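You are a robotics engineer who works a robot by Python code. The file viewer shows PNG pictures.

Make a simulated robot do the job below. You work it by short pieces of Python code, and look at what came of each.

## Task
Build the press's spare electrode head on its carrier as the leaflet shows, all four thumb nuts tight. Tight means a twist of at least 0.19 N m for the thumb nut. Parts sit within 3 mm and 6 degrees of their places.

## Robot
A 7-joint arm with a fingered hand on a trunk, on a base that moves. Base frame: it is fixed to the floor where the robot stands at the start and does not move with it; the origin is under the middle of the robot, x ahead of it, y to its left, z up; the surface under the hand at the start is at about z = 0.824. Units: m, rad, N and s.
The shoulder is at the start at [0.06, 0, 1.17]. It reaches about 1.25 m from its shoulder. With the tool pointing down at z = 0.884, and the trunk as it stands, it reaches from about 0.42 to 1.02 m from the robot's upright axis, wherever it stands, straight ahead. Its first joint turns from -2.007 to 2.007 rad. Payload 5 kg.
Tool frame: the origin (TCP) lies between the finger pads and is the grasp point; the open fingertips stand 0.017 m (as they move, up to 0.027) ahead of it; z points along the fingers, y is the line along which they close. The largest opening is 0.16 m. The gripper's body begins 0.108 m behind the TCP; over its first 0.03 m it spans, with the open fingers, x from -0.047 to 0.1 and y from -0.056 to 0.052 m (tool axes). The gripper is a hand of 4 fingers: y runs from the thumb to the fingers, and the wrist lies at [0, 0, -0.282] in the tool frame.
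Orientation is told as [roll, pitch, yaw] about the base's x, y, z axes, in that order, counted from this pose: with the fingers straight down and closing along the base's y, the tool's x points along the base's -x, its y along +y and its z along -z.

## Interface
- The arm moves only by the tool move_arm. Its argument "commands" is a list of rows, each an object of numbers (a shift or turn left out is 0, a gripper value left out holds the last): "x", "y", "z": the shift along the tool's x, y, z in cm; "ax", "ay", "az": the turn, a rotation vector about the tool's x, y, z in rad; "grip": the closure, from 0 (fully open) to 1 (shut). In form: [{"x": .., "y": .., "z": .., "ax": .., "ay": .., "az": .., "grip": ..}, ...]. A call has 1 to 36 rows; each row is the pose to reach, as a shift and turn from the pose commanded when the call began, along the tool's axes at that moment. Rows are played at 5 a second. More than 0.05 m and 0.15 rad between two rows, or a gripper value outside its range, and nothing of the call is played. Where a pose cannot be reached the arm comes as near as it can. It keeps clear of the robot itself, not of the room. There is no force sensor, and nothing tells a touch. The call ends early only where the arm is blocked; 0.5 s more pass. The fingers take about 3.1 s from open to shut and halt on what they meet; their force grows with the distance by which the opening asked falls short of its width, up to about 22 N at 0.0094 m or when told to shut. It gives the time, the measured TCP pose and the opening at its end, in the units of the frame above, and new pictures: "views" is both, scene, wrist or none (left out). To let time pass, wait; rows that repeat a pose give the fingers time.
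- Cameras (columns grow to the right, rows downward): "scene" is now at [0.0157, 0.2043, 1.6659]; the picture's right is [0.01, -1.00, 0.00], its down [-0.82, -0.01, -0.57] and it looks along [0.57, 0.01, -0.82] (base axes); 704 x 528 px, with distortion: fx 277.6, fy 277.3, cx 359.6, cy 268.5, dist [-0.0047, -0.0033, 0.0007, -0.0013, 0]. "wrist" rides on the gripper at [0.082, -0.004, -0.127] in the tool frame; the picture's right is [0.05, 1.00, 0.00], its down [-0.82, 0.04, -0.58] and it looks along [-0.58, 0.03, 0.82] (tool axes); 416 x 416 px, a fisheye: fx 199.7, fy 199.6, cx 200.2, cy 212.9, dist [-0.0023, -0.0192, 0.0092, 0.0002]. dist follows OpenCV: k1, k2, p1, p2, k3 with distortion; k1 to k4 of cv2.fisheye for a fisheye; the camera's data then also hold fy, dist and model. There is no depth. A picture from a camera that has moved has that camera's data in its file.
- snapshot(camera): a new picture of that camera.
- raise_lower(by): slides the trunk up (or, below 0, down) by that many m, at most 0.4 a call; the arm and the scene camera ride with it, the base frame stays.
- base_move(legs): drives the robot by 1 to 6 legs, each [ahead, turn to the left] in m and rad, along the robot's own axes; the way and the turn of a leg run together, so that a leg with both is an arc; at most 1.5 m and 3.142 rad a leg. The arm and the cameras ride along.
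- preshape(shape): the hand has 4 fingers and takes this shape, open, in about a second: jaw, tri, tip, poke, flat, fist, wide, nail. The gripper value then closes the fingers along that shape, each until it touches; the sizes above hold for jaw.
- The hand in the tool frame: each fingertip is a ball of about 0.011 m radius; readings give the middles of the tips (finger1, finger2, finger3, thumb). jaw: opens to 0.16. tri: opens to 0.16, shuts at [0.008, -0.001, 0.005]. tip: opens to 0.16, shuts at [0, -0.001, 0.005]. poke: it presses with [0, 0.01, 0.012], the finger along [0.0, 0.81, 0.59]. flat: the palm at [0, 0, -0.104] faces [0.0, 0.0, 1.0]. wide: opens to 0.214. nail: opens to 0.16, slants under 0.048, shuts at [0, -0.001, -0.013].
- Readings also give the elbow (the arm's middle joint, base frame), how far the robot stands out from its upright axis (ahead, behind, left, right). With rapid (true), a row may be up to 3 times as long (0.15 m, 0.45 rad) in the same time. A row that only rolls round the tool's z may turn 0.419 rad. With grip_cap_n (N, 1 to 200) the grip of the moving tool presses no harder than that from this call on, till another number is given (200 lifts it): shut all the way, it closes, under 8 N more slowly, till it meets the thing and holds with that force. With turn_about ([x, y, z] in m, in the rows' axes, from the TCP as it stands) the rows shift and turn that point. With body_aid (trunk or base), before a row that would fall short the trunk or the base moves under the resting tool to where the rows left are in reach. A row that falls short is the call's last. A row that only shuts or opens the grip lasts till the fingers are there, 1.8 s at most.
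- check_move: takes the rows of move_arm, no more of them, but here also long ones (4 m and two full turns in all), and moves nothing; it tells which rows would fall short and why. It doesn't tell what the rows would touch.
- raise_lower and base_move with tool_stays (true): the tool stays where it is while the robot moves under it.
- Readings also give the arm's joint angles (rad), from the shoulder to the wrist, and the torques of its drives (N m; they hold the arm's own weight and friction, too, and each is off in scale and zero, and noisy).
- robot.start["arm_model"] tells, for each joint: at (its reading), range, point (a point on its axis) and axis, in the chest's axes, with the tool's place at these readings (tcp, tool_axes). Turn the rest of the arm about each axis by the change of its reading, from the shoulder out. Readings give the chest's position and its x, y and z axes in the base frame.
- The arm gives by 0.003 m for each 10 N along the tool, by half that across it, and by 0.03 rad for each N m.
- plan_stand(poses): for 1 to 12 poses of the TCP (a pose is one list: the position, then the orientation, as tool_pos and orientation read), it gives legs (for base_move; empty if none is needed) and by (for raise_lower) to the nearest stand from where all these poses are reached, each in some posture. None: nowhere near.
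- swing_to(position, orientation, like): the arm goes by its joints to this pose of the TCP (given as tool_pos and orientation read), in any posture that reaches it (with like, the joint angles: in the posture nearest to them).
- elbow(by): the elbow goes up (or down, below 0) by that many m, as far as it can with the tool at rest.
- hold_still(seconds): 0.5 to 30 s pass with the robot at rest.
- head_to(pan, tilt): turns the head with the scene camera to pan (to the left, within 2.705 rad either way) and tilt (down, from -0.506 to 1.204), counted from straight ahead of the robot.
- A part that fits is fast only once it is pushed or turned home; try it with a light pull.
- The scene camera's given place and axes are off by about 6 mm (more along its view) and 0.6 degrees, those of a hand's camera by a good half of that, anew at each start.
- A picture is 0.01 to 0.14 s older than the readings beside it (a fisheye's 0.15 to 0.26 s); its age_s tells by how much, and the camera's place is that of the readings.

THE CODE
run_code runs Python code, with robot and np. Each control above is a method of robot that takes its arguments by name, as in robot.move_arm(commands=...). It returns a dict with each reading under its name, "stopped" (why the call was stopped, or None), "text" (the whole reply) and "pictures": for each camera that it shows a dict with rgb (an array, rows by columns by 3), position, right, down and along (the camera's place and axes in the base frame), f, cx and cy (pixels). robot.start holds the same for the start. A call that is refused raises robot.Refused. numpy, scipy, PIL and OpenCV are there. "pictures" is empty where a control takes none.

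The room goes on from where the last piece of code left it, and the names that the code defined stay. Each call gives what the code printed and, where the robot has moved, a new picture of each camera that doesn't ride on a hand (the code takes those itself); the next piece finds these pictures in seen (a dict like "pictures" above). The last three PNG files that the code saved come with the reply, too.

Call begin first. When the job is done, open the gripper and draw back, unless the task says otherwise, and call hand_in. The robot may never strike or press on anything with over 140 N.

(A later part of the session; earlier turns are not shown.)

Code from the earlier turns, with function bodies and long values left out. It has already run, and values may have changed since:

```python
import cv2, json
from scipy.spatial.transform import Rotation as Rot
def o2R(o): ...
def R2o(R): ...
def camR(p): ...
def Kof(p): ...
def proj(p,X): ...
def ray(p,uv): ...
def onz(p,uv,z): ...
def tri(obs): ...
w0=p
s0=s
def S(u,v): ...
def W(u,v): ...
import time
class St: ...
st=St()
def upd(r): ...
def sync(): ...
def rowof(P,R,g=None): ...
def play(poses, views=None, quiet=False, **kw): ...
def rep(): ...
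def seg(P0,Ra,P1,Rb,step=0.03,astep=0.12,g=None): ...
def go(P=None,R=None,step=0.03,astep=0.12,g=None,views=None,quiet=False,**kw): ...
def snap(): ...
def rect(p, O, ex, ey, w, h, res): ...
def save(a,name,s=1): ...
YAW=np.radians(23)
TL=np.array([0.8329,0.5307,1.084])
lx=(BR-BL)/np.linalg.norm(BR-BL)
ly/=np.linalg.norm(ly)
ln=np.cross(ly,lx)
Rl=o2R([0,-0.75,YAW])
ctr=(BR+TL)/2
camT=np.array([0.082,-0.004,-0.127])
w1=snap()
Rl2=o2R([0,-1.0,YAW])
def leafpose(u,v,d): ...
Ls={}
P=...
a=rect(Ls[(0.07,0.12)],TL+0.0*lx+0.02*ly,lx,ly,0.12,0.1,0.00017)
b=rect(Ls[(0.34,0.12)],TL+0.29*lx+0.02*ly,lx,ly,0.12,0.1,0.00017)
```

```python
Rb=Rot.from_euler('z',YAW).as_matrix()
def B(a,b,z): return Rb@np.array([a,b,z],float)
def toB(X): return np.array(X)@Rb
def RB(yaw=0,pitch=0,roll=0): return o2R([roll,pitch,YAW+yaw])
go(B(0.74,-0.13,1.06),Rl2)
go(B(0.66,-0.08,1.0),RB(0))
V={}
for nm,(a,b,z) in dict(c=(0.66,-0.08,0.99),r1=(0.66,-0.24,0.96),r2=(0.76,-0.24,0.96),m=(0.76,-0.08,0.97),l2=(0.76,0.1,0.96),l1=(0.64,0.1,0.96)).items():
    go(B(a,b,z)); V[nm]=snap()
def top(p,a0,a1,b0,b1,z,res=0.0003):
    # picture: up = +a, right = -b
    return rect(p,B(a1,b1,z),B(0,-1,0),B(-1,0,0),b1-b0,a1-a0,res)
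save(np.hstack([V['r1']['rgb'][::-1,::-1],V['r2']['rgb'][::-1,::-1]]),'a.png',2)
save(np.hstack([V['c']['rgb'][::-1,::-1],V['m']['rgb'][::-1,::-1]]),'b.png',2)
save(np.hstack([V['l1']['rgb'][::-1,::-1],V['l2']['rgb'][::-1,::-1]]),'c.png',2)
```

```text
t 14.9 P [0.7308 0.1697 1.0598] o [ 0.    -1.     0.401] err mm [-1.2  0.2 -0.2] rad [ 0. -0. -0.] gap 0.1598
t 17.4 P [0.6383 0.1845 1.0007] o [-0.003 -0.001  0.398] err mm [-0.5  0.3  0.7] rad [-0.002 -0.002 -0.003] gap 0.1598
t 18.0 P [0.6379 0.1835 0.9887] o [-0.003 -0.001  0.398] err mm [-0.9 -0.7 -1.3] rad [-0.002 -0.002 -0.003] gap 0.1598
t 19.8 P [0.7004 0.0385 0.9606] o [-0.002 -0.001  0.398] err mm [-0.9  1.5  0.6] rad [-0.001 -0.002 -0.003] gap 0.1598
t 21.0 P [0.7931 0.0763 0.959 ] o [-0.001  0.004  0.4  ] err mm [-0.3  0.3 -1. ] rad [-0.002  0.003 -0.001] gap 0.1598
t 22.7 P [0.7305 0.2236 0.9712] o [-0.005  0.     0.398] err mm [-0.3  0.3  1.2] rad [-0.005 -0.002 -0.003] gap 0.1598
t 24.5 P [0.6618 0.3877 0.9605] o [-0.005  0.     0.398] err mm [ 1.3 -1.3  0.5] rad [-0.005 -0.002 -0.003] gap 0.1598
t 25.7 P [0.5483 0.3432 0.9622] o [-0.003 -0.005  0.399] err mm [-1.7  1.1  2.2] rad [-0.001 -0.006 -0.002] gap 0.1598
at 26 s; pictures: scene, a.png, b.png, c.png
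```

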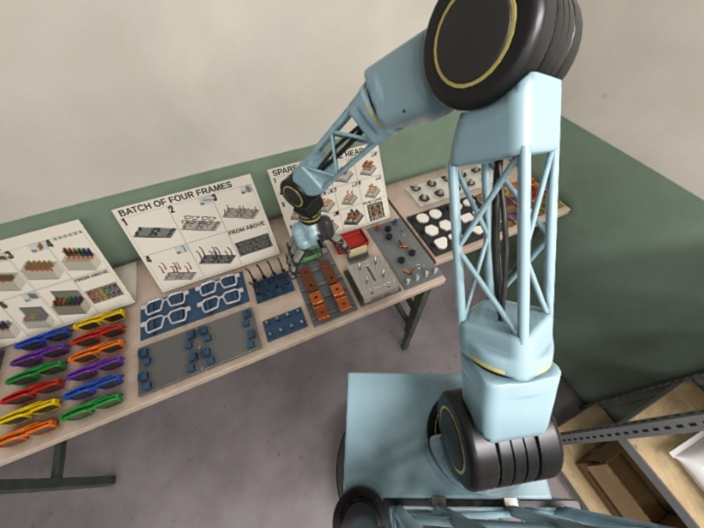

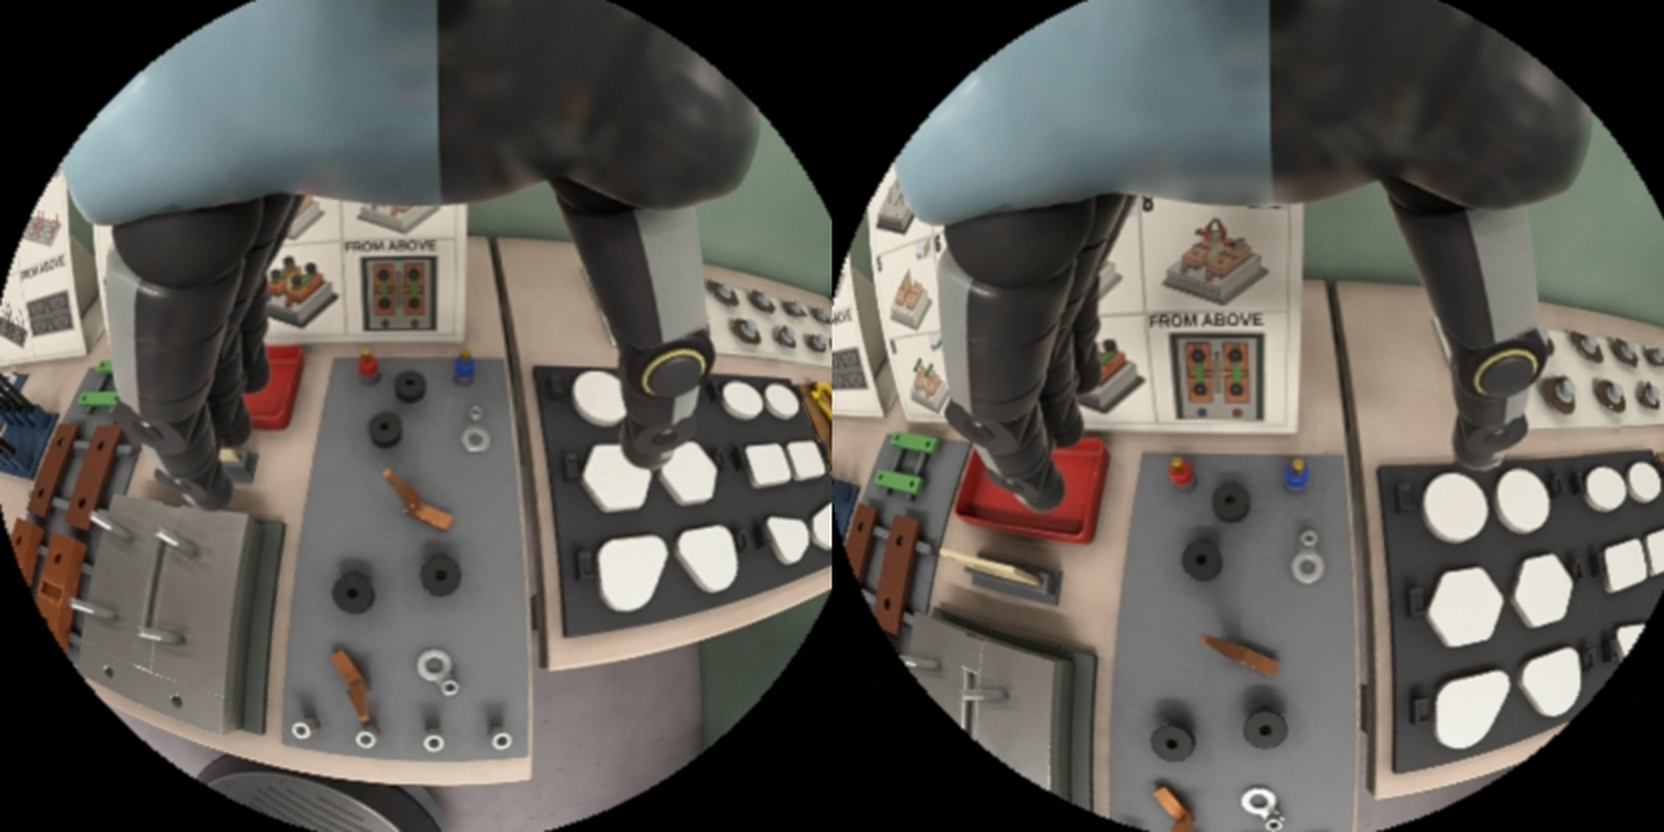

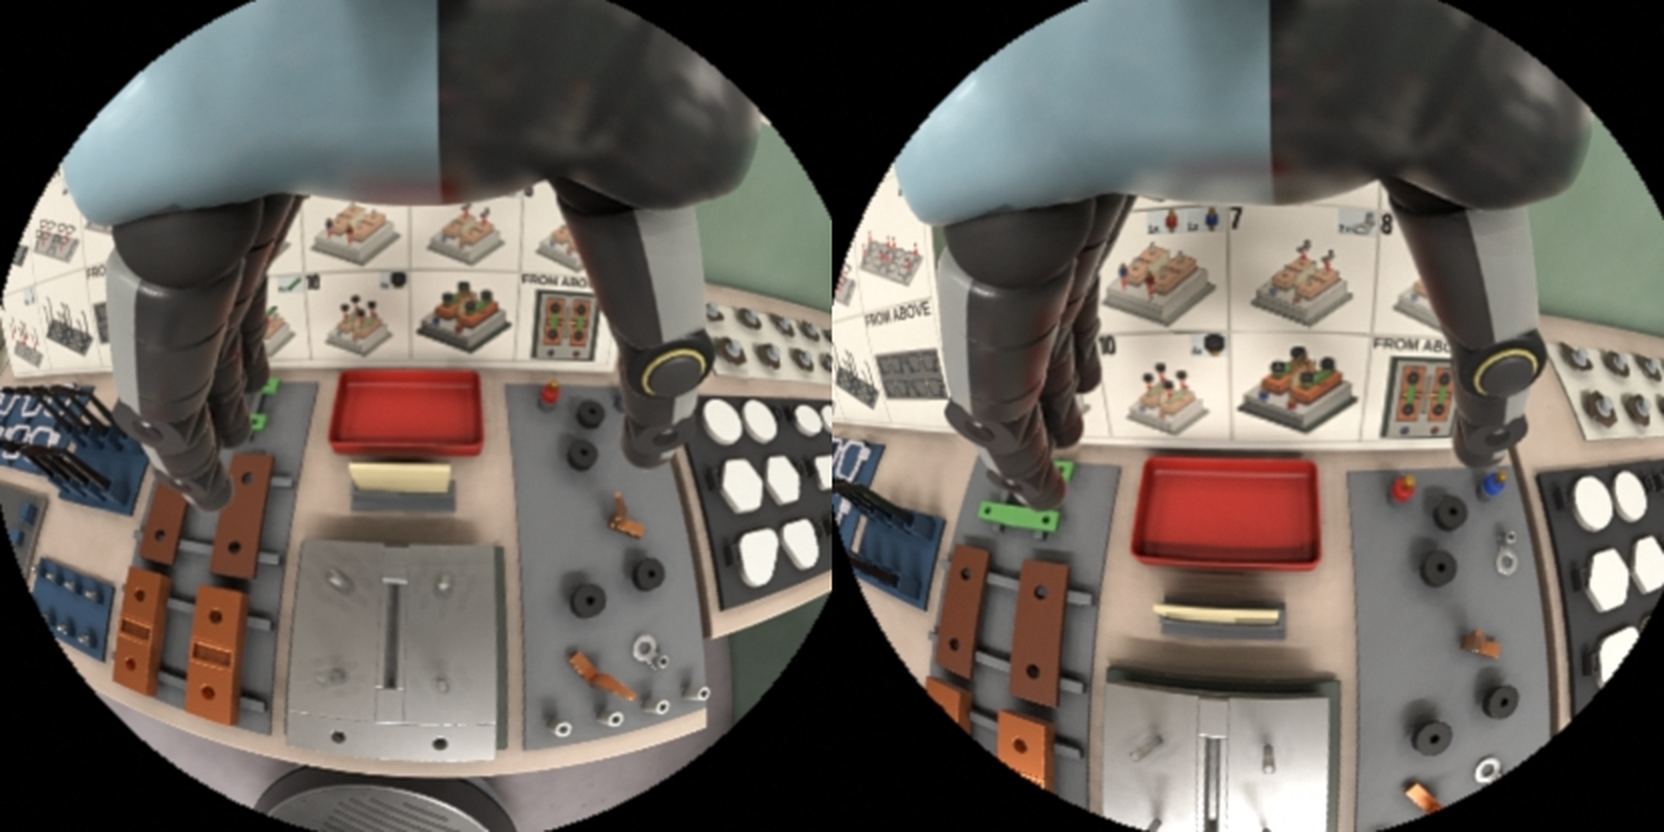

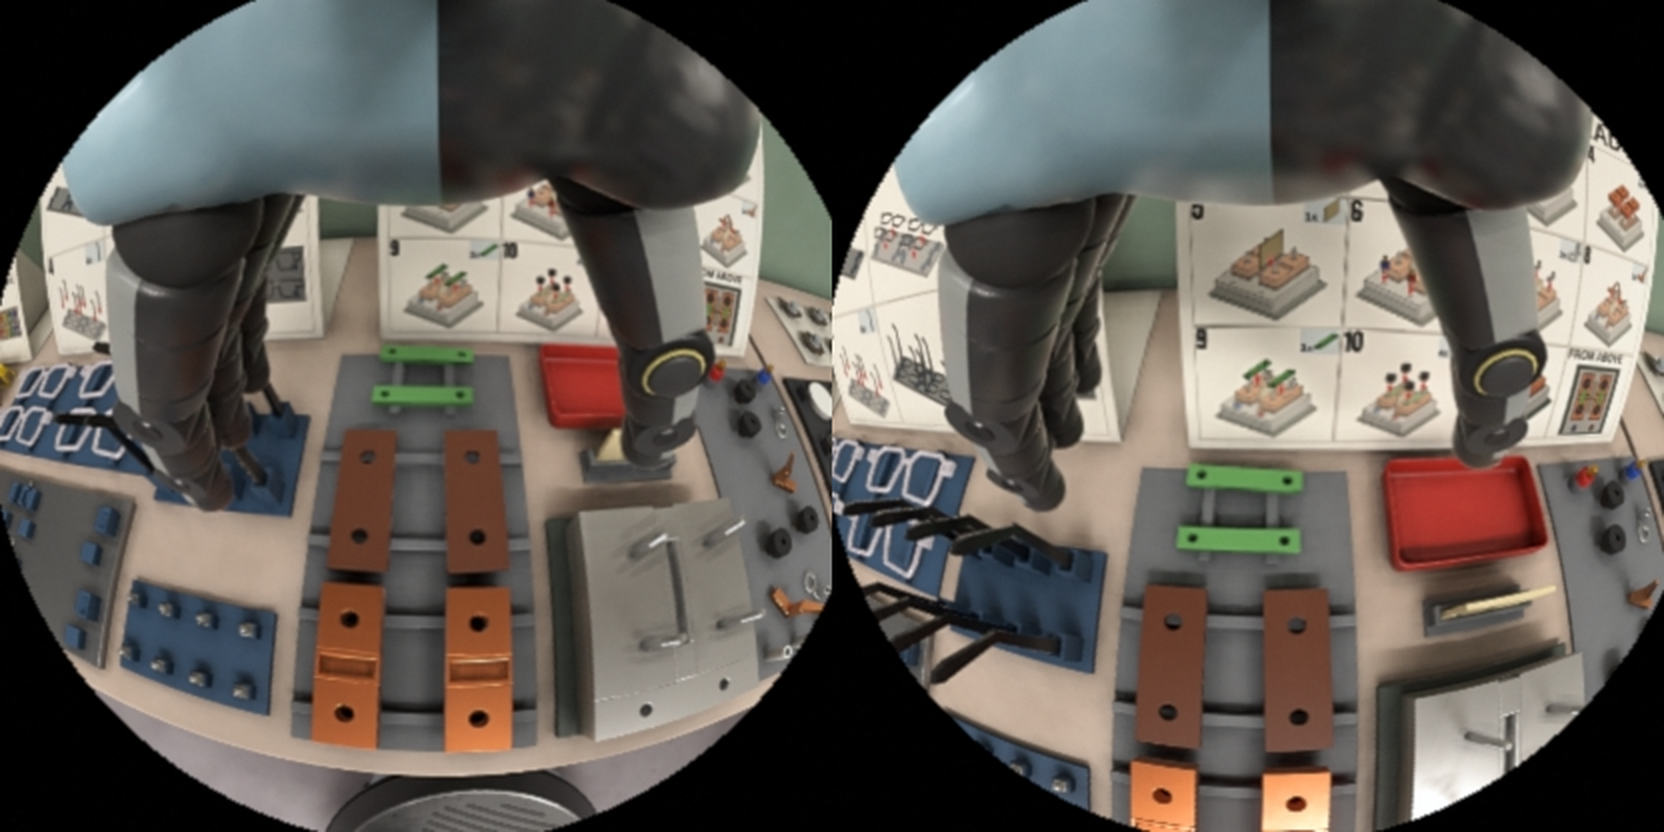

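```python
go(B(0.64,0.02,1.03))
CV=[]
plan=[(0.66,-0.06,1.0,0,0,0),(0.70,-0.06,1.0,0.7,0,0),(0.70,-0.02,1.0,1.4,0,0),(0.68,-0.06,0.99,2.0,0,0),(0.72,-0.02,1.0,1.0,-0.4,0),(0.72,-0.06,1.0,0.3,-0.5,0.3),
(0.72,-0.08,1.0,-0.4,-0.4,-0.3),(0.72,-0.12,1.0,-0.9,0,0),(0.70,-0.14,1.0,-1.3,0,0),(0.70,-0.1,0.99,-0.7,0.3,0),(0.66,-0.1,0.99,0,0.3,0.0),(0.66,-0.1,0.99,0,0,0.45),(0.66,-0.1,0.99,0,0,-0.45),(0.62,-0.1,0.98,0,-0.5,0),(0.62,-0.08,0.96,0,0,0)]
for a,b,z,y,p_,r_ in plan:
    out=go(B(a,b,z),RB(y,p_,r_))
    if out['stopped']: break
    print('  ',st.r['joint angles'])
    CV.append(snap())
save(np.vstack([np.hstack([c['rgb'][::-1,::-1] for c in CV[i:i+4]]) for i in (0,4,8)]),'a.png')
```

```text
t 26.9 P [0.5809 0.2677 1.0318] o [-0.001  0.002  0.398] err mm [-0.4 -0.8  1.8] rad [-0.002  0.001 -0.003] gap 0.1598
t 27.9 P [0.6292 0.2031 0.999 ] o [-0.001  0.004  0.398] err mm [-1.8  0.4 -1. ] rad [-0.002  0.003 -0.003] gap 0.1598
   [0.143, 0.548, 0.614, 1.939, -0.436, 0.791, -1.255]
t 29.6 P [0.668  0.2177 1.0002] o [0.001 0.007 1.107] err mm [ 0.2 -0.6  0.2] rad [-0.006  0.004  0.006] gap 0.1598
   [0.216, 0.665, 0.761, 1.826, -0.581, 0.895, -1.857]
t 31.2 P [0.6517 0.2546 0.9999] o [0.002 0.003 1.805] err mm [-0.5 -0.5 -0.1] rad [-0.003  0.001  0.004] gap 0.1598
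   [0.26, 0.735, 0.925, 1.831, -0.719, 0.955, -2.388]
t 32.6 P [0.6481 0.2104 0.9899] o [-0.001  0.005  2.404] err mm [-1.3 -0.1 -0.1] rad [-0.003 -0.004  0.003] gap 0.1598
   [0.415, 0.798, 1.058, 1.892, -0.852, 0.984, -2.936]
t 34.8 P [0.6716 0.2638 1.0002] o [ 0.003 -0.397  1.403] err mm [1.  0.9 0.2] rad [-0.002  0.003  0.003] gap 0.1598
   [0.489, 0.771, 1.011, 1.927, -0.511, 0.597, -2.265]
t 36.4 P [0.6863 0.2261 0.9993] o [ 0.302 -0.496  0.697] err mm [ 0.1  0.  -0.7] rad [-0.001  0.004 -0.003] gap 0.1598
   [0.62, 0.771, 0.997, 2.002, -0.281, 0.398, -1.97]
t 39.1 P [0.6942 0.209  1.0002] o [-0.296 -0.404  0.003] err mm [0.2 1.3 0.2] rad [ 0.004 -0.004  0.003] gap 0.1598
   [-0.52, 0.513, -0.021, 1.96, -0.824, 0.625, -0.337]
t 40.6 P [0.7099 0.1714 1.0009] o [ 0.001 -0.005 -0.5  ] err mm [0.2 0.5 0.9] rad [-0.002 -0.005 -0.001] gap 0.1598
   [-0.082, 0.579, 0.237, 1.759, -0.182, 0.82, -0.665]
t 41.8 P [0.6988 0.144  1.0004] o [ 0.004 -0.005 -0.898] err mm [-0.3 -0.6  0.4] rad [-0.001 -0.006  0.001] gap 0.1598
   [-0.113, 0.546, 0.141, 1.806, -0.105, 0.792, -0.363]
t 43.5 P [0.6837 0.1813 0.9902] o [ 0.002  0.299 -0.296] err mm [ 0.3 -0.2  0.2] rad [ 0.002 -0.002  0.002] gap 0.1598
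   [0.035, 0.705, 0.365, 1.62, -0.08, 1.105, -0.951]
t 45.0 P [0.6467 0.1663 0.9907] o [0.004 0.294 0.406] err mm [0.1 0.5 0.7] rad [ 0.006 -0.004  0.003] gap 0.1598
   [0.044, 0.679, 0.463, 1.707, -0.323, 1.138, -1.422]
t 46.5 P [0.6462 0.1664 0.9905] o [0.447 0.001 0.403] err mm [-0.4  0.6  0.5] rad [-0.003 -0.     0.002] gap 0.1598
   [0.452, 0.691, 0.716, 1.868, 0.003, 0.831, -1.812]
t 48.5 P [0.6453 0.1663 0.9898] o [-0.447  0.004  0.402] err mm [-1.3  0.5 -0.2] rad [0.001 0.005 0.001] gap 0.1598
   [-0.319, 0.534, 0.197, 1.951, -0.747, 0.867, -0.929]
t 50.3 P [0.609  0.1493 0.982 ] o [-0.002 -0.5    0.401] err mm [-0.8 -0.9  2. ] rad [-0.002 -0.001 -0.001] gap 0.1598
   [-0.194, 0.33, 0.035, 2.377, -0.876, -0.093, -0.855]
t 52.2 P [0.6037 0.1678 0.9609] o [0.    0.003 0.404] err mm [ 1.7 -0.8  0.9] rad [-0.001  0.003  0.003] gap 0.1598
   [0.267, 0.585, 0.705, 2.049, -0.578, 0.716, -1.164]
at 52 s; pictures: scene, a.png
```

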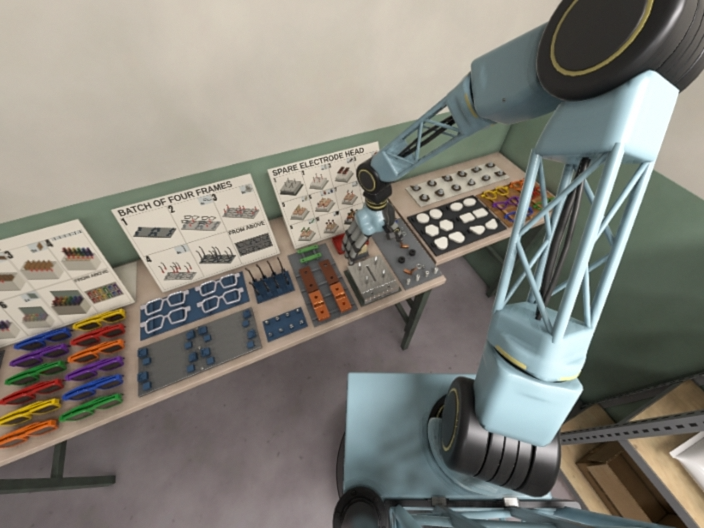

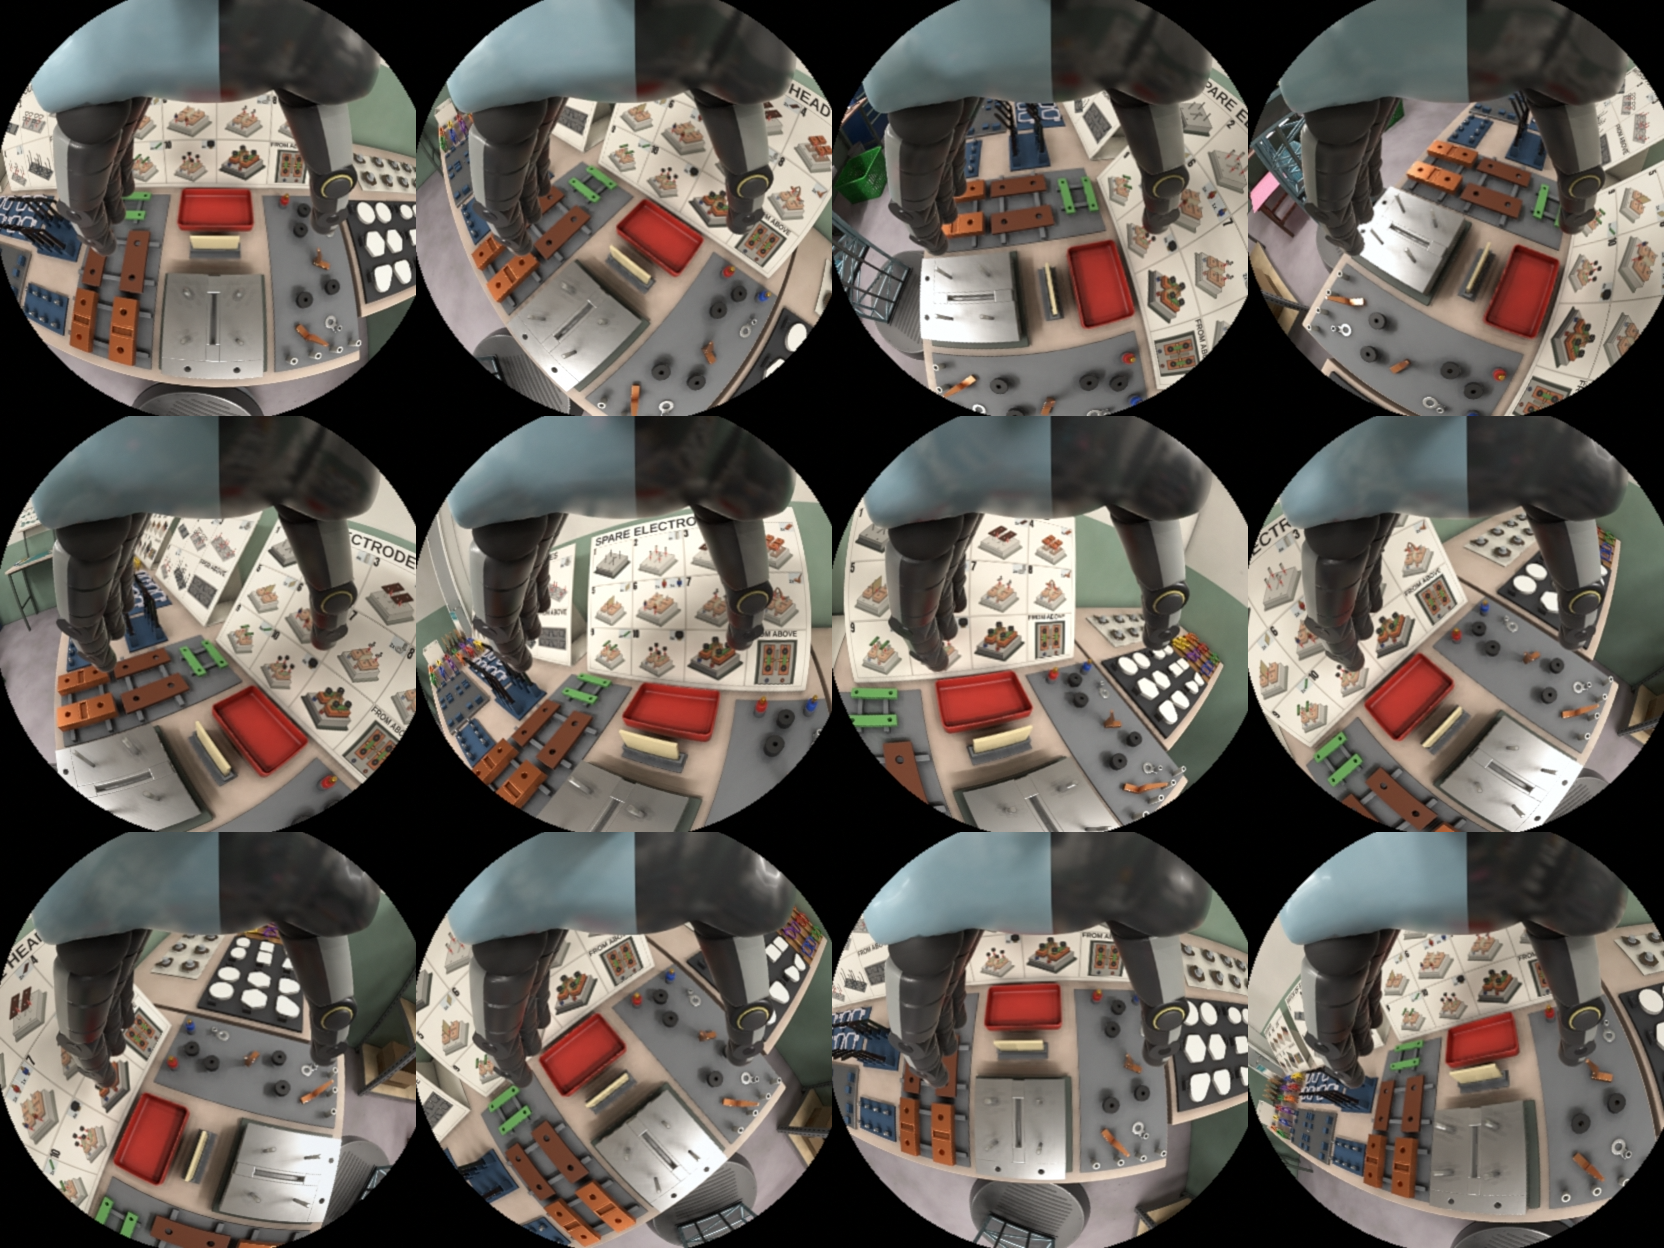

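```python
def F(u,v): 
    if u>=832: u-=832
    return (415-((u+.5)/2-.5),415-((v+.5)/2-.5))
seed={}
def T(nm,*obs):
    X,e=tri([(V[k],F(u,v)) for k,u,v in obs]); seed[nm]=X; print(nm,toB(X),e)
T('pl_L_far',('l1',367,456),('l2',1173,621),('m',966,574))
T('pl_L_near',('l1',359,536),('l2',1168,712),('m',956,645),('c',160,535))
T('pl_R_far',('l1',472,456),('l2',1296,624),('m',1041,591),('c',247,478))
T('pl_R_near',('l1',475,537),('l2',1298,717),('m',1033,671),('c',234,547))
T('bl_L_far',('l1',349,619),('l2',1163,796),('c',140,595))
T('bl_L_near',('l1',344,713),('c',130,663))
T('bl_R_far',('l1',478,623),('l2',1296,803),('c',216,616),('m',1020,746))
T('bl_R_near',('l1',478,718),('c',208,692))
T('st_near_L',('l1',383,395),('l2',1193,540),('m',987,511))
T('st_near_R',('l1',462,396),('l2',1285,543),('m',1046,520))
T('st_far_L',('l1',391,353),('l2',1202,476))
T('st_far_R',('l1',462,356),('l2',1289,481))
T('holeL',('l1',646,710),('c',339,737),('r1',109,671))
T('holeR',('l1',723,685),('c',440,744),('r1',176,700))
T('sl1',('c',562,730),('r1',301,730))
T('sl2',('c',615,719),('r1',365,739))
T('sl3',('c',662,707),('r1',433,743))
T('sl4',('c',704,693),('r1',502,741))
T('nut1',('c',590,600),('r1',352,593),('r2',1171,744),('m',1435,738))
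T('nut2',('c',651,574),('r1',441,575),('r2',1265,730),('m',1504,702))
T('nut3',('c',584,453),('r1',385,428),('r2',1201,559),('m',1439,567))
T('nut4',('c',591,411),('r1',409,383),('r2',1230,499),('m',1452,511))
T('red',('c',552,383),('r1',366,352),('r2',1178,463),('m',1408,480))
T('blue',('r1',465,354),('r2',1298,464),('m',1502,477))
T('lug1ring',('c',644,648),('r1',434,664),('r2',1258,802),('m',1488,770))
T('lug1bar',('c',662,661),('r1',450,688),('r2',1274,825))
T('lug2ring',('r1',476,439),('r2',1307,567),('m',1507,561))
T('lug2bar',('r1',476,412),('r2',1309,538),('m',1511,537))
T('e1tip',('c',633,698),('r1',367,718))
T('e2tip',('c',616,495),('r1',386,471),('r2',1203,638))
T('studFL',('r1',74,604),('l1',682,641))
T('studFR',('r1',141,633),('l1',762,617))
T('studRL',('r1',93,515),('l1',666,537))
T('studRR',('r1',159,533),('l1',744,521))
```

```text
pl_L_far [0.6919 0.1487 0.8341] [array([-0. , -0.4]), array([-0.3,  0.4]), array([0.3, 0.1])]
pl_L_near [0.6313 0.1471 0.8329] [array([-0. , -0.3]), array([-0.2,  0.4]), array([0.6, 0. ]), array([-0.4, -0.1])]
pl_R_far [0.6956 0.073  0.8351] [array([ 0.5, -0.3]), array([-0.5,  0.3]), array([ 0.3, -0.4]), array([-0.3,  0.4])]
pl_R_near [0.635  0.07   0.8343] [array([ 0., -0.]), array([-0. ,  0.4]), array([ 0.3, -0.3]), array([-0.2,  0. ])]
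bl_L_far [0.5741 0.1449 0.8447] [array([-0.3,  0.2]), array([0.2, 0.2]), array([ 0.1, -0.2])]
bl_L_near [0.5144 0.1433 0.8451] [array([-0. ,  0.7]), array([ 0.1, -0.5])]
bl_R_far [0.5769 0.0689 0.8448] [array([0.3, 0.4]), array([-0.2, -0.1]), array([ 0. , -0.2]), array([-0.1, -0.1])]
bl_R_near [0.5169 0.0668 0.8458] [array([0. , 0.6]), array([ 0.1, -0.5])]
st_near_L [0.7477 0.1425 0.8349] [array([-0.4, -0.3]), array([0.3, 0.8]), array([ 0.2, -0.4])]
st_near_R [0.7495 0.081  0.8359] [array([ 0.7, -0. ]), array([-1. ,  0.9]), array([ 0.1, -0.7])]
st_far_L [0.7928 0.1413 0.8365] [array([-0.1, -0. ]), array([0.2, 0. ])]
st_far_R [0.7927 0.0802 0.8363] [array([0.2, 0. ]), array([-0.3, -0. ])]
holeL [ 0.5118 -0.0331  0.8581] [array([0.4, 1.3]), array([-0.4,  0.2]), array([ 0.6, -1.3])]
holeR [ 0.5138 -0.0941  0.8591] [array([0.5, 1.3]), array([-0.3,  0.2]), array([ 0.5, -1.6])]
sl1 [ 0.5174 -0.1731  0.846 ] [array([0.1, 0.7]), array([ 0.1, -0.8])]
sl2 [ 0.5193 -0.2109  0.8476] [array([0.1, 0.5]), array([ 0. , -0.6])]
sl3 [ 0.5204 -0.2486  0.8482] [array([0.1, 0.5]), array([-0. , -0.7])]
sl4 [ 0.5219 -0.2867  0.8492] [array([0.1, 0.4]), array([-0. , -0.6])]
nut1 [ 0.6108 -0.1957  0.8429] [array([-0.1,  0.7]), array([-0.3, -0.1]), array([-0.1, -0.9]), array([ 0.6, -0. ])]
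nut2 [ 0.6261 -0.2487  0.8427] [array([0. , 0.8]), array([-0.3, -0.3]), array([-0.1, -1.1]), array([0.5, 0.2])]
nut3 [ 0.7318 -0.2038  0.841 ] [array([0.5, 0.6]), array([-0.4,  0.3]), array([-0.2, -1.2]), array([ 0., -0.])]
nut4 [ 0.7733 -0.2183  0.8425] [array([-0.1,  0.4]), array([-0.4,  0.4]), array([ 0.1, -1.2]), array([0.5, 0.2])]
red [ 0.7939 -0.1818  0.853 ] [array([-0.4,  0.2]), array([-0.2, -0.3]), array([ 0.4, -0.1]), array([0.4, 0.2])]
blue [ 0.7944 -0.2613  0.8562] [array([-0.4,  0.5]), array([ 0.3, -1.3]), array([0.2, 0.6])]
lug1ring [ 0.569  -0.2472  0.8261] [array([-0.3,  0.9]), array([-0.2, -0.8]), array([ 0.1, -0.6]), array([0.6, 0.2])]
lug1bar [ 0.555  -0.2574  0.8342] [array([0.2, 0.3]), array([-0.4, -0.1]), array([ 0.2, -0.3])]
lug2ring [ 0.7338 -0.271   0.8276] [array([-0. ,  0.4]), array([-0.2, -0.6]), array([0.2, 0.1])]
lug2bar [ 0.7504 -0.2704  0.8395] [array([-0.2,  0.3]), array([ 0.1, -0.8]), array([0.2, 0.4])]
e1tip [ 0.5366 -0.214   0.8683] [array([0.1, 0.8]), array([ 0.1, -1. ])]
e2tip [ 0.6821 -0.2127  0.8695] [array([0.2, 0.9]), array([-0.6, -0.7]), array([ 0.4, -0.5])]
studFL [ 0.5535 -0.0328  0.901 ] [array([ 0.2, -1.1]), array([0.2, 1.3])]
studFR [ 0.5548 -0.0944  0.9026] [array([ 0.3, -1.8]), array([0.3, 1.7])]
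studRL [ 0.6132 -0.0301  0.9014] [array([ 0.1, -1.4]), array([0.1, 1.6])]
studRR [ 0.6151 -0.0926  0.9033] [array([ 0. , -0.3]), array([0. , 0.3])]
at 52 s; pictures: none, as the robot has not moved
```

```python
from scipy.optimize import least_squares
import pickle
allv=[w0,w1]+list(Ls.values())+list(V.values())+CV
w0['P']=np.array(robot.start['tool_pos']); w0['R']=o2R(robot.start['orientation'])
for v in allv:
    v['pos0']=v['position'].copy(); v['R0']=camR(v)
ex=np.array([np.r_[v['R'].T@(v['pos0']-v['P']),Rot.from_matrix(v['R'].T@v['R0']).as_rotvec()] for v in allv]); print(ex.mean(0),ex.std(0))
camT0=ex.mean(0)[:3]; camR0=Rot.from_rotvec(ex.mean(0)[3:]).as_matrix()
# hand mask for open jaw: median of views
g=np.stack([cv2.cvtColor(v['rgb'],cv2.COLOR_RGB2GRAY) for v in allv]).astype(float)
mx=np.percentile(g,90,axis=0)
mask=np.ones((416,416),np.uint8)
cv2.fillPoly(mask,[np.array([(0,416),(0,330),(60,305),(55,230),(68,185),(95,176),(110,195),(112,240),(140,310),(262,310),(278,215),(288,190),(297,160),(318,155),(345,180),(365,205),(367,300),(416,330),(416,416)])],0)
yy,xx=np.mgrid[:416,:416]; mask[np.hypot(xx-200,yy-213)>212]=0; mask[:3]=0;mask[:,:3]=0;mask[:,-3:]=0
def setcam(v,dt,dr,dP=np.zeros(3),dR=np.zeros(3)):
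    Rt=Rot.from_rotvec(dR).as_matrix()@v['R']
    Rc=Rot.from_rotvec(dR).as_matrix()@v['R0']@Rot.from_rotvec(dr).as_matrix()
    v['position']=v['pos0']+dP+Rt@dt+(Rt-v['R'])@camT0; v['right'],v['down'],v['along']=Rc.T
def patch(v,X,e1,e2,h,res):
    n=int(round(2*h/res))+1; t=(np.arange(n)-(n-1)/2)*res
    gx,gy=np.meshgrid(t,t); uv=proj(v,X+gx.reshape(-1,1)*e1+gy.reshape(-1,1)*e2).astype(np.float32).reshape(n,n,2)
    m=cv2.remap(mask,uv[...,0],uv[...,1],cv2.INTER_NEAREST)
    return cv2.remap(v['rgb'],uv[...,0],uv[...,1],cv2.INTER_CUBIC).astype(np.float32),m
def match(tp,im):
    c=cv2.matchTemplate(im,tp,cv2.TM_CCOEFF_NORMED); j,i=np.unravel_index(c.argmax(),c.shape)
    if min(i,j)==0 or max(i,j)==c.shape[0]-1: return None
    di=.5*(c[j,i-1]-c[j,i+1])/(c[j,i-1]-2*c[j,i]+c[j,i+1]); dj=.5*(c[j-1,i]-c[j+1,i])/(c[j-1,i]-2*c[j,i]+c[j+1,i])
    m=(c.shape[0]-1)/2
    return i+di-m,j+dj-m,c[j,i]
feats=[]
ref=cv2.cvtColor(rect(allv[1],TL,lx,ly,0.41,0.29,0.001),cv2.COLOR_RGB2GRAY)
pts=cv2.goodFeaturesToTrack(ref,70,0.03,22,blockSize=9)[:,0]
for x,y in pts:
    X=TL+lx*x*.001+ly*y*.001
    if patch(allv[1],X,lx,ly,0.014,0.001)[1].all(): feats.append(dict(X=X,e1=lx,e2=ly,h=0.012,nm='leaf'))
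for k,X in seed.items():
    if k[:3] in('pl_','bl_','st_','hol','lug') and 'bar' not in k: feats.append(dict(X=X.copy(),e1=B(1,0,0),e2=B(0,1,0),h=0.009,nm=k))
    if k[:2]=='sl': feats.append(dict(X=X.copy(),e1=B(1,0,0),e2=B(0,1,0),h=0.006,nm=k))
def collect(sr,thr):
    obs=[]
    for fi,f in enumerate(feats):
        n=np.cross(f['e1'],f['e2']); cand=[]
        for vi,v in enumerate(allv):
            d=f['X']-v['position']; dist=np.linalg.norm(d); cs=abs(d@n)/dist
            if cs<0.55 or dist>0.45: continue
            im,m=patch(v,f['X'],f['e1'],f['e2'],f['h']+sr,0.0004)
            if m.all(): cand.append((dist/cs**2,vi,im))
        if len(cand)<4: continue
        cand.sort(key=lambda c:c[0]); k=int(round(sr/0.0004)); tp=cv2.GaussianBlur(cand[0][2],(0,0),1.0)[k:-k,k:-k]
        for _,vi,im in cand:
            m=match(tp,im)
            if m is not None and m[2]>thr:
                obs.append((fi,vi,*proj(allv[vi],f['X']+f['e1']*m[0]*.0004+f['e2']*m[1]*.0004)[0]))
    return np.array(obs)
def ba(obs,sp=0.0005,sa=0.002):
    fi=obs[:,0].astype(int);vi=obs[:,1].astype(int);nv=len(allv);nf=len(feats)
    X0=np.array([f['X'] for f in feats])
    def fun(x):
        D=x[6:6+6*nv].reshape(nv,6);X=X0+x[6+6*nv:].reshape(nf,3); r=np.zeros((len(obs),2))
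        for k,v in enumerate(allv):
            setcam(v,x[:3],x[3:6],D[k,:3],D[k,3:]); s=vi==k
            if s.any(): r[s]=proj(v,X[fi[s]])-obs[s,2:]
        return np.r_[r.ravel()/0.2,(D/np.r_[[sp]*3,[sa]*3]).ravel(),x[6+6*nv:]/0.05]
    from scipy.sparse import lil_matrix
    N=6+6*nv+3*nf; Sp=lil_matrix((2*len(obs)+N-6,N),dtype=int)
    for k in range(len(obs)):
        Sp[2*k:2*k+2,:6]=1;Sp[2*k:2*k+2,6+6*vi[k]:12+6*vi[k]]=1;Sp[2*k:2*k+2,6+6*nv+3*fi[k]:9+6*nv+3*fi[k]]=1
    for k in range(N-6): Sp[2*len(obs)+k,6+k]=1
    from scipy.optimize._numdiff import approx_derivative,group_columns
    gr=group_columns(Sp); x=np.zeros(N)
    for it in range(8):
        r=fun(x); J=approx_derivative(fun,x,method='2-point',abs_step=1e-6,sparsity=(Sp,gr)).toarray()
        w=np.ones(len(r)); n2=2*len(obs); w[:n2]=1/np.sqrt(1+(r[:n2]/(2 if it>1 else 10))**2)
        H=(J*w[:,None]).T@(J*w[:,None]); x=x-np.linalg.solve(H,(J*w[:,None]).T@(r*w))
    r=fun(x); D=x[6:6+6*nv].reshape(nv,6)
    print('n',len(obs),'med px',np.median(np.abs(r[:n2]))*.2,'ext',x[:6],'sd',np.sqrt(np.diag(np.linalg.inv(H))[:6]),'pose sd',D.std(0))
    for f,X in zip(feats,X0+x[6+6*nv:].reshape(nf,3)): f['X']=X
    return x
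t=time.time()
x=ba(collect(0.008,0.75)); x=ba(collect(0.004,0.8)); x=ba(collect(0.002,0.85)); print(time.time()-t)
print(np.round(x[6:6+6*len(allv)].reshape(-1,6)*1000,1))
for f in feats:
    if f['nm']!='leaf': print(f['nm'],toB(f['X']))
```

```text
[ 0.081  -0.005  -0.1279 -0.4907 -0.4662  1.467 ] [0.0011 0.0006 0.0011 0.0013 0.0015 0.0015]
n 704 med px 0.061368050634690974 ext [-0.0004 -0.0004 -0.0048 -0.0007  0.0094  0.0022] sd [0.0002 0.0002 0.0002 0.0007 0.0006 0.0006] pose sd [0.0008 0.0013 0.0008 0.0031 0.0033 0.0074]
n 929 med px 0.057859686050065307 ext [-0.0003 -0.0004 -0.0046 -0.0009  0.009   0.0022] sd [0.0002 0.0002 0.0002 0.0007 0.0006 0.0006] pose sd [0.0008 0.0013 0.0008 0.0034 0.0037 0.0077]
n 912 med px 0.05558829529152831 ext [-0.0003 -0.0003 -0.0047 -0.0008  0.0089  0.0022] sd [0.0002 0.0002 0.0002 0.0007 0.0006 0.0006] pose sd [0.0008 0.0013 0.0008 0.0034 0.0037 0.0076]
33.74953627586365
[[  0.1   0.    0.1   0.9   0.    1.9]
 [ -0.8   0.9   0.4   2.    2.    0.4]
 [ -1.3   0.7  -0.1   0.5  12.   -3.1]
 [ -0.5  -0.1  -0.5   1.6   0.2  -6. ]
 [ -0.1  -0.2   1.7   0.7  -0.5  -0.9]
 [  2.6  -5.8   0.9   2.   -1.6  -1.3]
 [  0.2   0.9  -0.1   1.5   1.    2.4]
 [ -0.8  -1.1  -2.5   0.9   0.8  -2.6]
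 [  0.    0.7  -0.2   1.8  -1.6  -5. ]
 [  0.9  -1.3   1.5   1.5  -0.6  -0.2]
 [  1.3   0.3   0.7   0.9   1.3  -1.4]
 [  0.5  -0.3  -0.1  -0.9   2.2   2.1]
 [  0.1  -1.2  -0.5  -0.7   1.5  -0.2]
 [ -0.5  -0.5  -0.9  -1.3   3.1  -0.9]
 [ -0.4   0.7  -0.5   1.2   0.6   3.4]
 [ -0.5   0.8   0.8   0.4   1.5   0.3]
 [ -0.6   0.9  -0.9   0.8   2.    3.5]
 [  0.1  -0.1   0.3  -1.1   3.3   2.2]
 [ -1.   -0.   -0.4   1.2   1.1  -9.9]
 [  0.9   0.1  -0.1   1.5  -1.5  -8.6]
 [  0.1   0.8   0.6   1.7  -1.2  -4. ]
 [ -0.9  -0.3   0.2  -3.9  -4.4   9.9]
 [ -0.9   1.2   0.5   1.4  -4.2   8.7]
 [  0.8   0.2   0.2   0.8  -1.    0.5]
 [ -0.5   2.4  -0.8 -11.2  -5.8  18.8]
 [  0.3   1.3  -1.1  -0.6   1.2  16.5]
 [  0.3  -0.7  -0.6  -4.    1.   -2.6]
 [  1.1  -0.3  -0.1   0.1   0.7 -26.7]
 [ -0.9  -1.4   0.9  -9.   -0.6   5.2]
 [ -0.5   0.6  -0.4   8.6   5.2   1.3]
 [  0.3  -0.7   1.1   2.6  -1.8   1.1]
 [  0.6   1.6  -0.1   4.1 -11.3   2.3]]
pl_L_far [0.693  0.1517 0.84  ]
pl_L_near [0.6309 0.1495 0.8404]
pl_R_far [0.6968 0.076  0.8408]
pl_R_near [0.6345 0.0723 0.8401]
bl_L_far [0.5741 0.148  0.8501]
bl_L_near [0.5146 0.1454 0.8504]
bl_R_far [0.577  0.0715 0.8498]
bl_R_near [0.517  0.0689 0.8501]
st_near_L [0.7481 0.1459 0.8405]
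st_near_R [0.7505 0.084  0.8404]
st_far_L [0.7943 0.1451 0.8404]
st_far_R [0.789  0.0817 0.8399]
holeL [ 0.5143 -0.0304  0.8612]
holeR [ 0.5134 -0.0935  0.8613]
sl1 [ 0.5166 -0.1769  0.8512]
sl2 [ 0.5188 -0.2104  0.8513]
sl3 [ 0.5198 -0.2483  0.8512]
sl4 [ 0.5215 -0.2867  0.8507]
lug1ring [ 0.5687 -0.2464  0.8282]
lug2ring [ 0.7341 -0.2692  0.8279]
at 52 s; pictures: none, as the robot has not moved
```

```python
def hold(s=0.6):
    upd(robot.hold_still(seconds=s))
def snap(wait=0.8):
    if wait: hold(wait)
    p=dict(robot.snapshot(camera='wrist')['pictures']['wrist']); p['P']=st.Pm.copy(); p['R']=st.Rm.copy(); p['Pc']=st.P.copy(); p['Rc']=st.R.copy()
    p['pos0']=p['position'].copy(); p['R0']=camR(p); p['tips']=np.array(st.r['fingertips']); p['q']=st.r['joint angles']
    setcam(p,EXT[:3],EXT[3:6]); return p
EXT=x[:6].copy()
for k in range(3):
    hold(0.6); rep()
CV2=[]
plan=[(0.62,-0.08,0.96,0,0,0),(0.66,-0.06,1.0,0,0,0),(0.64,0.06,0.97,0,0,0),(0.73,0.04,0.97,0,0,0),(0.70,-0.06,0.98,0.7,0,0),(0.68,-0.02,0.98,1.4,0,0),(0.66,-0.06,0.98,2.0,0,0),(0.62,-0.04,0.97,1.57,0,0),(0.72,-0.02,1.0,1.0,-0.4,0),(0.72,-0.06,1.0,0.3,-0.5,0.3),(0.74,-0.06,1.0,0,-0.9,0),
(0.72,-0.08,1.0,-0.4,-0.4,-0.3),(0.72,-0.12,1.0,-0.9,0,0),(0.68,-0.14,0.98,-1.57,0,0),(0.58,-0.1,0.96,-1.57,0,0),(0.70,-0.1,0.99,-0.7,0.3,0),(0.66,-0.1,0.99,0,0.4,0.0),(0.66,-0.1,0.99,0,0,0.45),(0.66,-0.1,0.99,0,0,-0.45),(0.62,-0.1,0.98,0,-0.5,0),(0.74,-0.22,0.94,0,0,0),(0.62,-0.22,0.94,0,0,0),(0.58,-0.07,0.95,0,0,0)]
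for a,b,z,y,p_,r_ in plan:
    out=go(B(a,b,z),RB(y,p_,r_),quiet=True)
    if out['stopped']: break
    CV2.append(snap()); rep()
allv=CV2
ex=np.array([np.r_[v['R'].T@(v['pos0']-v['P']),Rot.from_matrix(v['R'].T@v['R0']).as_rotvec()] for v in allv]); print(ex.mean(0),ex.std(0))
camT0=ex.mean(0)[:3]; camR0=Rot.from_rotvec(ex.mean(0)[3:]).as_matrix()
x=ba(collect(0.004,0.8)); x=ba(collect(0.002,0.85))
print(np.round(x[6:6+6*len(allv)].reshape(-1,6)*1000,1))
for f in feats:
    if f['nm']!='leaf': print(f['nm'],toB(f['X']))
```

```text
t 52.8 P [0.6037 0.168  0.9605] o [0.    0.003 0.404] err mm [ 1.7 -0.6  0.5] rad [-0.001  0.003  0.003] gap 0.1598
t 53.4 P [0.6025 0.1689 0.9609] o [0.    0.003 0.404] err mm [0.5 0.3 0.9] rad [-0.001  0.003  0.003] gap 0.1598
t 54.0 P [0.6025 0.1689 0.9609] o [0.    0.003 0.404] err mm [0.5 0.3 0.9] rad [-0.001  0.003  0.003] gap 0.1598
t 55.0 P [0.6025 0.1689 0.9609] o [0.    0.003 0.404] err mm [0.5 0.3 0.9] rad [-0.001  0.003  0.003] gap 0.1598
t 56.7 P [0.6328 0.202  0.9992] o [0.    0.003 0.404] err mm [ 1.8 -0.7 -0.8] rad [-0.001  0.003  0.003] gap 0.1598
t 58.9 P [0.5661 0.3059 0.9689] o [-0.001  0.003  0.401] err mm [ 0.4  0.6 -1.1] rad [-0.002  0.002 -0.   ] gap 0.1598
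t 61.0 P [0.6541 0.3219 0.9677] o [-0.001  0.003  0.401] err mm [-2.2 -0.2 -2.3] rad [-0.002  0.002 -0.   ] gap 0.1598
t 63.4 P [0.6656 0.2178 0.9795] o [-0.003 -0.002  1.104] err mm [-2.2 -0.5 -0.5] rad [ 0.    -0.004  0.003] gap 0.1598
t 65.7 P [0.6341 0.2463 0.9794] o [0.001 0.001 1.802] err mm [ 0.3 -1.  -0.6] rad [-0.001  0.001  0.001] gap 0.1598
t 68.0 P [0.6317 0.2022 0.9807] o [-0.001 -0.001  2.404] err mm [ 0.7 -0.5  0.7] rad [0.001 0.    0.003] gap 0.1598
t 69.9 P [0.5862 0.2048 0.9687] o [ 0.004 -0.002  1.972] err mm [-0.1 -0.6 -1.3] rad [0.    0.004 0.001] gap 0.1598
t 72.3 P [0.6698 0.2629 1.0007] o [ 0.    -0.397  1.401] err mm [-0.8 -0.   0.7] rad [-0.003  0.001 -0.   ] gap 0.1598
t 74.8 P [0.6868 0.2264 0.9986] o [ 0.299 -0.496  0.703] err mm [ 0.6  0.3 -1.4] rad [-0.003  0.002  0.001] gap 0.1598
t 77.4 P [0.7037 0.2335 0.9997] o [ 0.002 -0.905  0.399] err mm [-0.9 -0.4 -0.3] rad [ 0.003 -0.004 -0.001] gap 0.1598
t 82.4 P [0.6931 0.2073 1.0008] o [-0.297 -0.399  0.004] err mm [-0.9 -0.4  0.8] rad [0.003 0.001 0.004] gap 0.1598
t 84.8 P [0.7089 0.1719 0.9993] o [ 0.001 -0.003 -0.495] err mm [-0.8  1.  -0.7] rad [-0.001 -0.003  0.004] gap 0.1598
t 87.2 P [0.6805 0.1365 0.9801] o [-0.001  0.003 -1.166] err mm [-0.1 -0.3  0.1] rad [0.002 0.002 0.003] gap 0.1598
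t 89.2 P [0.5736 0.1339 0.9619] o [ 0.002  0.003 -1.166] err mm [ 0.6 -0.7  1.9] rad [ 0.004 -0.001  0.003] gap 0.1598
t 92.2 P [0.6842 0.1805 0.9893] o [ 0.005  0.3   -0.297] err mm [ 0.8 -1.  -0.7] rad [ 0.005 -0.001  0.   ] gap 0.1598
t 94.6 P [0.6465 0.1665 0.9899] o [0.004 0.404 0.402] err mm [-0.1  0.7 -0.1] rad [ 0.002  0.005 -0.001] gap 0.1598
t 96.8 P [0.6463 0.1658 0.9902] o [0.448 0.006 0.401] err mm [-0.3 -0.   0.2] rad [-0.004  0.005 -0.   ] gap 0.1598
t 99.6 P [0.6465 0.166  0.9893] o [-0.452 -0.001  0.403] err mm [-0.1  0.2 -0.7] rad [-0.001 -0.002  0.002] gap 0.1598
t 102.9 P [0.6095 0.1495 0.9809] o [ 0.001 -0.502  0.404] err mm [-0.3 -0.7  0.9] rad [ 0.002 -0.001  0.003] gap 0.1598
t 105.6 P [0.7671 0.0868 0.9403] o [-0.003  0.002  0.402] err mm [-0.   0.2  0.3] rad [-0.004  0.001  0.001] gap 0.1598
t 107.6 P [0.6573 0.0393 0.9394] o [-0.002  0.003  0.401] err mm [ 0.6 -0.4 -0.6] rad [-0.003  0.002 -0.   ] gap 0.1598
t 110.0 P [0.5601 0.1621 0.948 ] o [-0.002  0.003  0.401] err mm [-1.1 -0.1 -2. ] rad [-0.003  0.002 -0.   ] gap 0.1598
[ 0.0813 -0.0051 -0.1283 -0.4904 -0.4661  1.4667] [0.0011 0.0008 0.0011 0.0015 0.0013 0.0011]
n 593 med px 0.05029228070701208 ext [-0.0006  0.0003 -0.0048 -0.0006  0.0064  0.0018] sd [0.0002 0.0002 0.0004 0.0007 0.0009 0.0009] pose sd [0.0004 0.0005 0.0006 0.0009 0.0011 0.0011]
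n 591 med px 0.04728077619378723 ext [-0.0006  0.0003 -0.0048 -0.0006  0.0064  0.0018] sd [0.0002 0.0002 0.0004 0.0007 0.0009 0.0009] pose sd [0.0005 0.0005 0.0006 0.0009 0.0011 0.0011]
[[-0.3  0.4  0.6  0.4  0.4  0.4]
 [ 0.1  0.4  0.4  0.1  0.1  0.6]
 [ 0.2 -0.1 -0.6 -0.6  2.1  2.8]
 [-0.1 -0.  -0.2  0.8  1.   0.1]
 [-0.1 -0.1 -0.1  1.6 -0.5  0.2]
 [ 0.  -0.7 -0.2 -1.2 -0.2  0.8]
 [-0.4 -0.7 -0.2 -0.9  1.5  1. ]
 [ 0.2  0.1 -0.3  0.3  0.8 -1.2]
 [ 0.9 -0.1  0.3  0.7 -0.5 -2.9]
 [ 0.1 -0.3 -0.6 -0.1 -1.4 -0.3]
 [-0.8  0.1  0.6  0.4 -1.2  0.9]
 [ 0.6  0.3  0.7 -1.1 -1.   0.5]
 [-0.2 -0.9  0.4 -1.2  0.3 -0.5]
 [-0.7  0.5 -1.4 -0.1  1.  -1.1]
 [-0.3 -0.4 -0.1  1.5  1.3 -0.8]
 [-0.2  0.8  1.   1.6  1.1 -0.3]
 [ 0.5 -0.5 -0.5 -1.1 -1.4 -0.8]
 [-0.1  1.1  0.5  1.2  0.2  0.5]
 [ 0.9  0.5  0.2  1.1  1.1  0.5]
 [-0.1 -0.5 -0.8 -0.3 -0.3  0.3]
 [ 0.6  0.4  0.6  0.1 -1.1 -1.5]
 [ 0.1  0.1  0.4 -0.7 -1.7 -0.8]
 [-0.6 -0.3 -0.6 -1.   1.9  0.4]]
pl_L_far [0.6943 0.1529 0.8384]
pl_L_near [0.631  0.1498 0.8397]
pl_R_far [0.698  0.0761 0.8403]
pl_R_near [0.6344 0.0727 0.84  ]
bl_L_far [0.5738 0.1476 0.8499]
bl_L_near [0.5148 0.145  0.8499]
bl_R_far [0.5774 0.0713 0.8502]
bl_R_near [0.5173 0.0682 0.8499]
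st_near_L [0.749  0.1464 0.8397]
st_near_R [0.7505 0.0844 0.8404]
st_far_L [0.7951 0.1456 0.8393]
st_far_R [0.789  0.0819 0.8403]
holeL [ 0.5134 -0.03    0.8615]
holeR [ 0.5137 -0.0936  0.8617]
sl1 [ 0.5172 -0.1765  0.8517]
sl2 [ 0.5191 -0.2101  0.8519]
sl3 [ 0.5201 -0.2481  0.8522]
sl4 [ 0.522  -0.2864  0.8517]
lug1ring [ 0.5697 -0.2464  0.8294]
lug2ring [ 0.7348 -0.2688  0.8296]
at 110 s; pictures: scene
```

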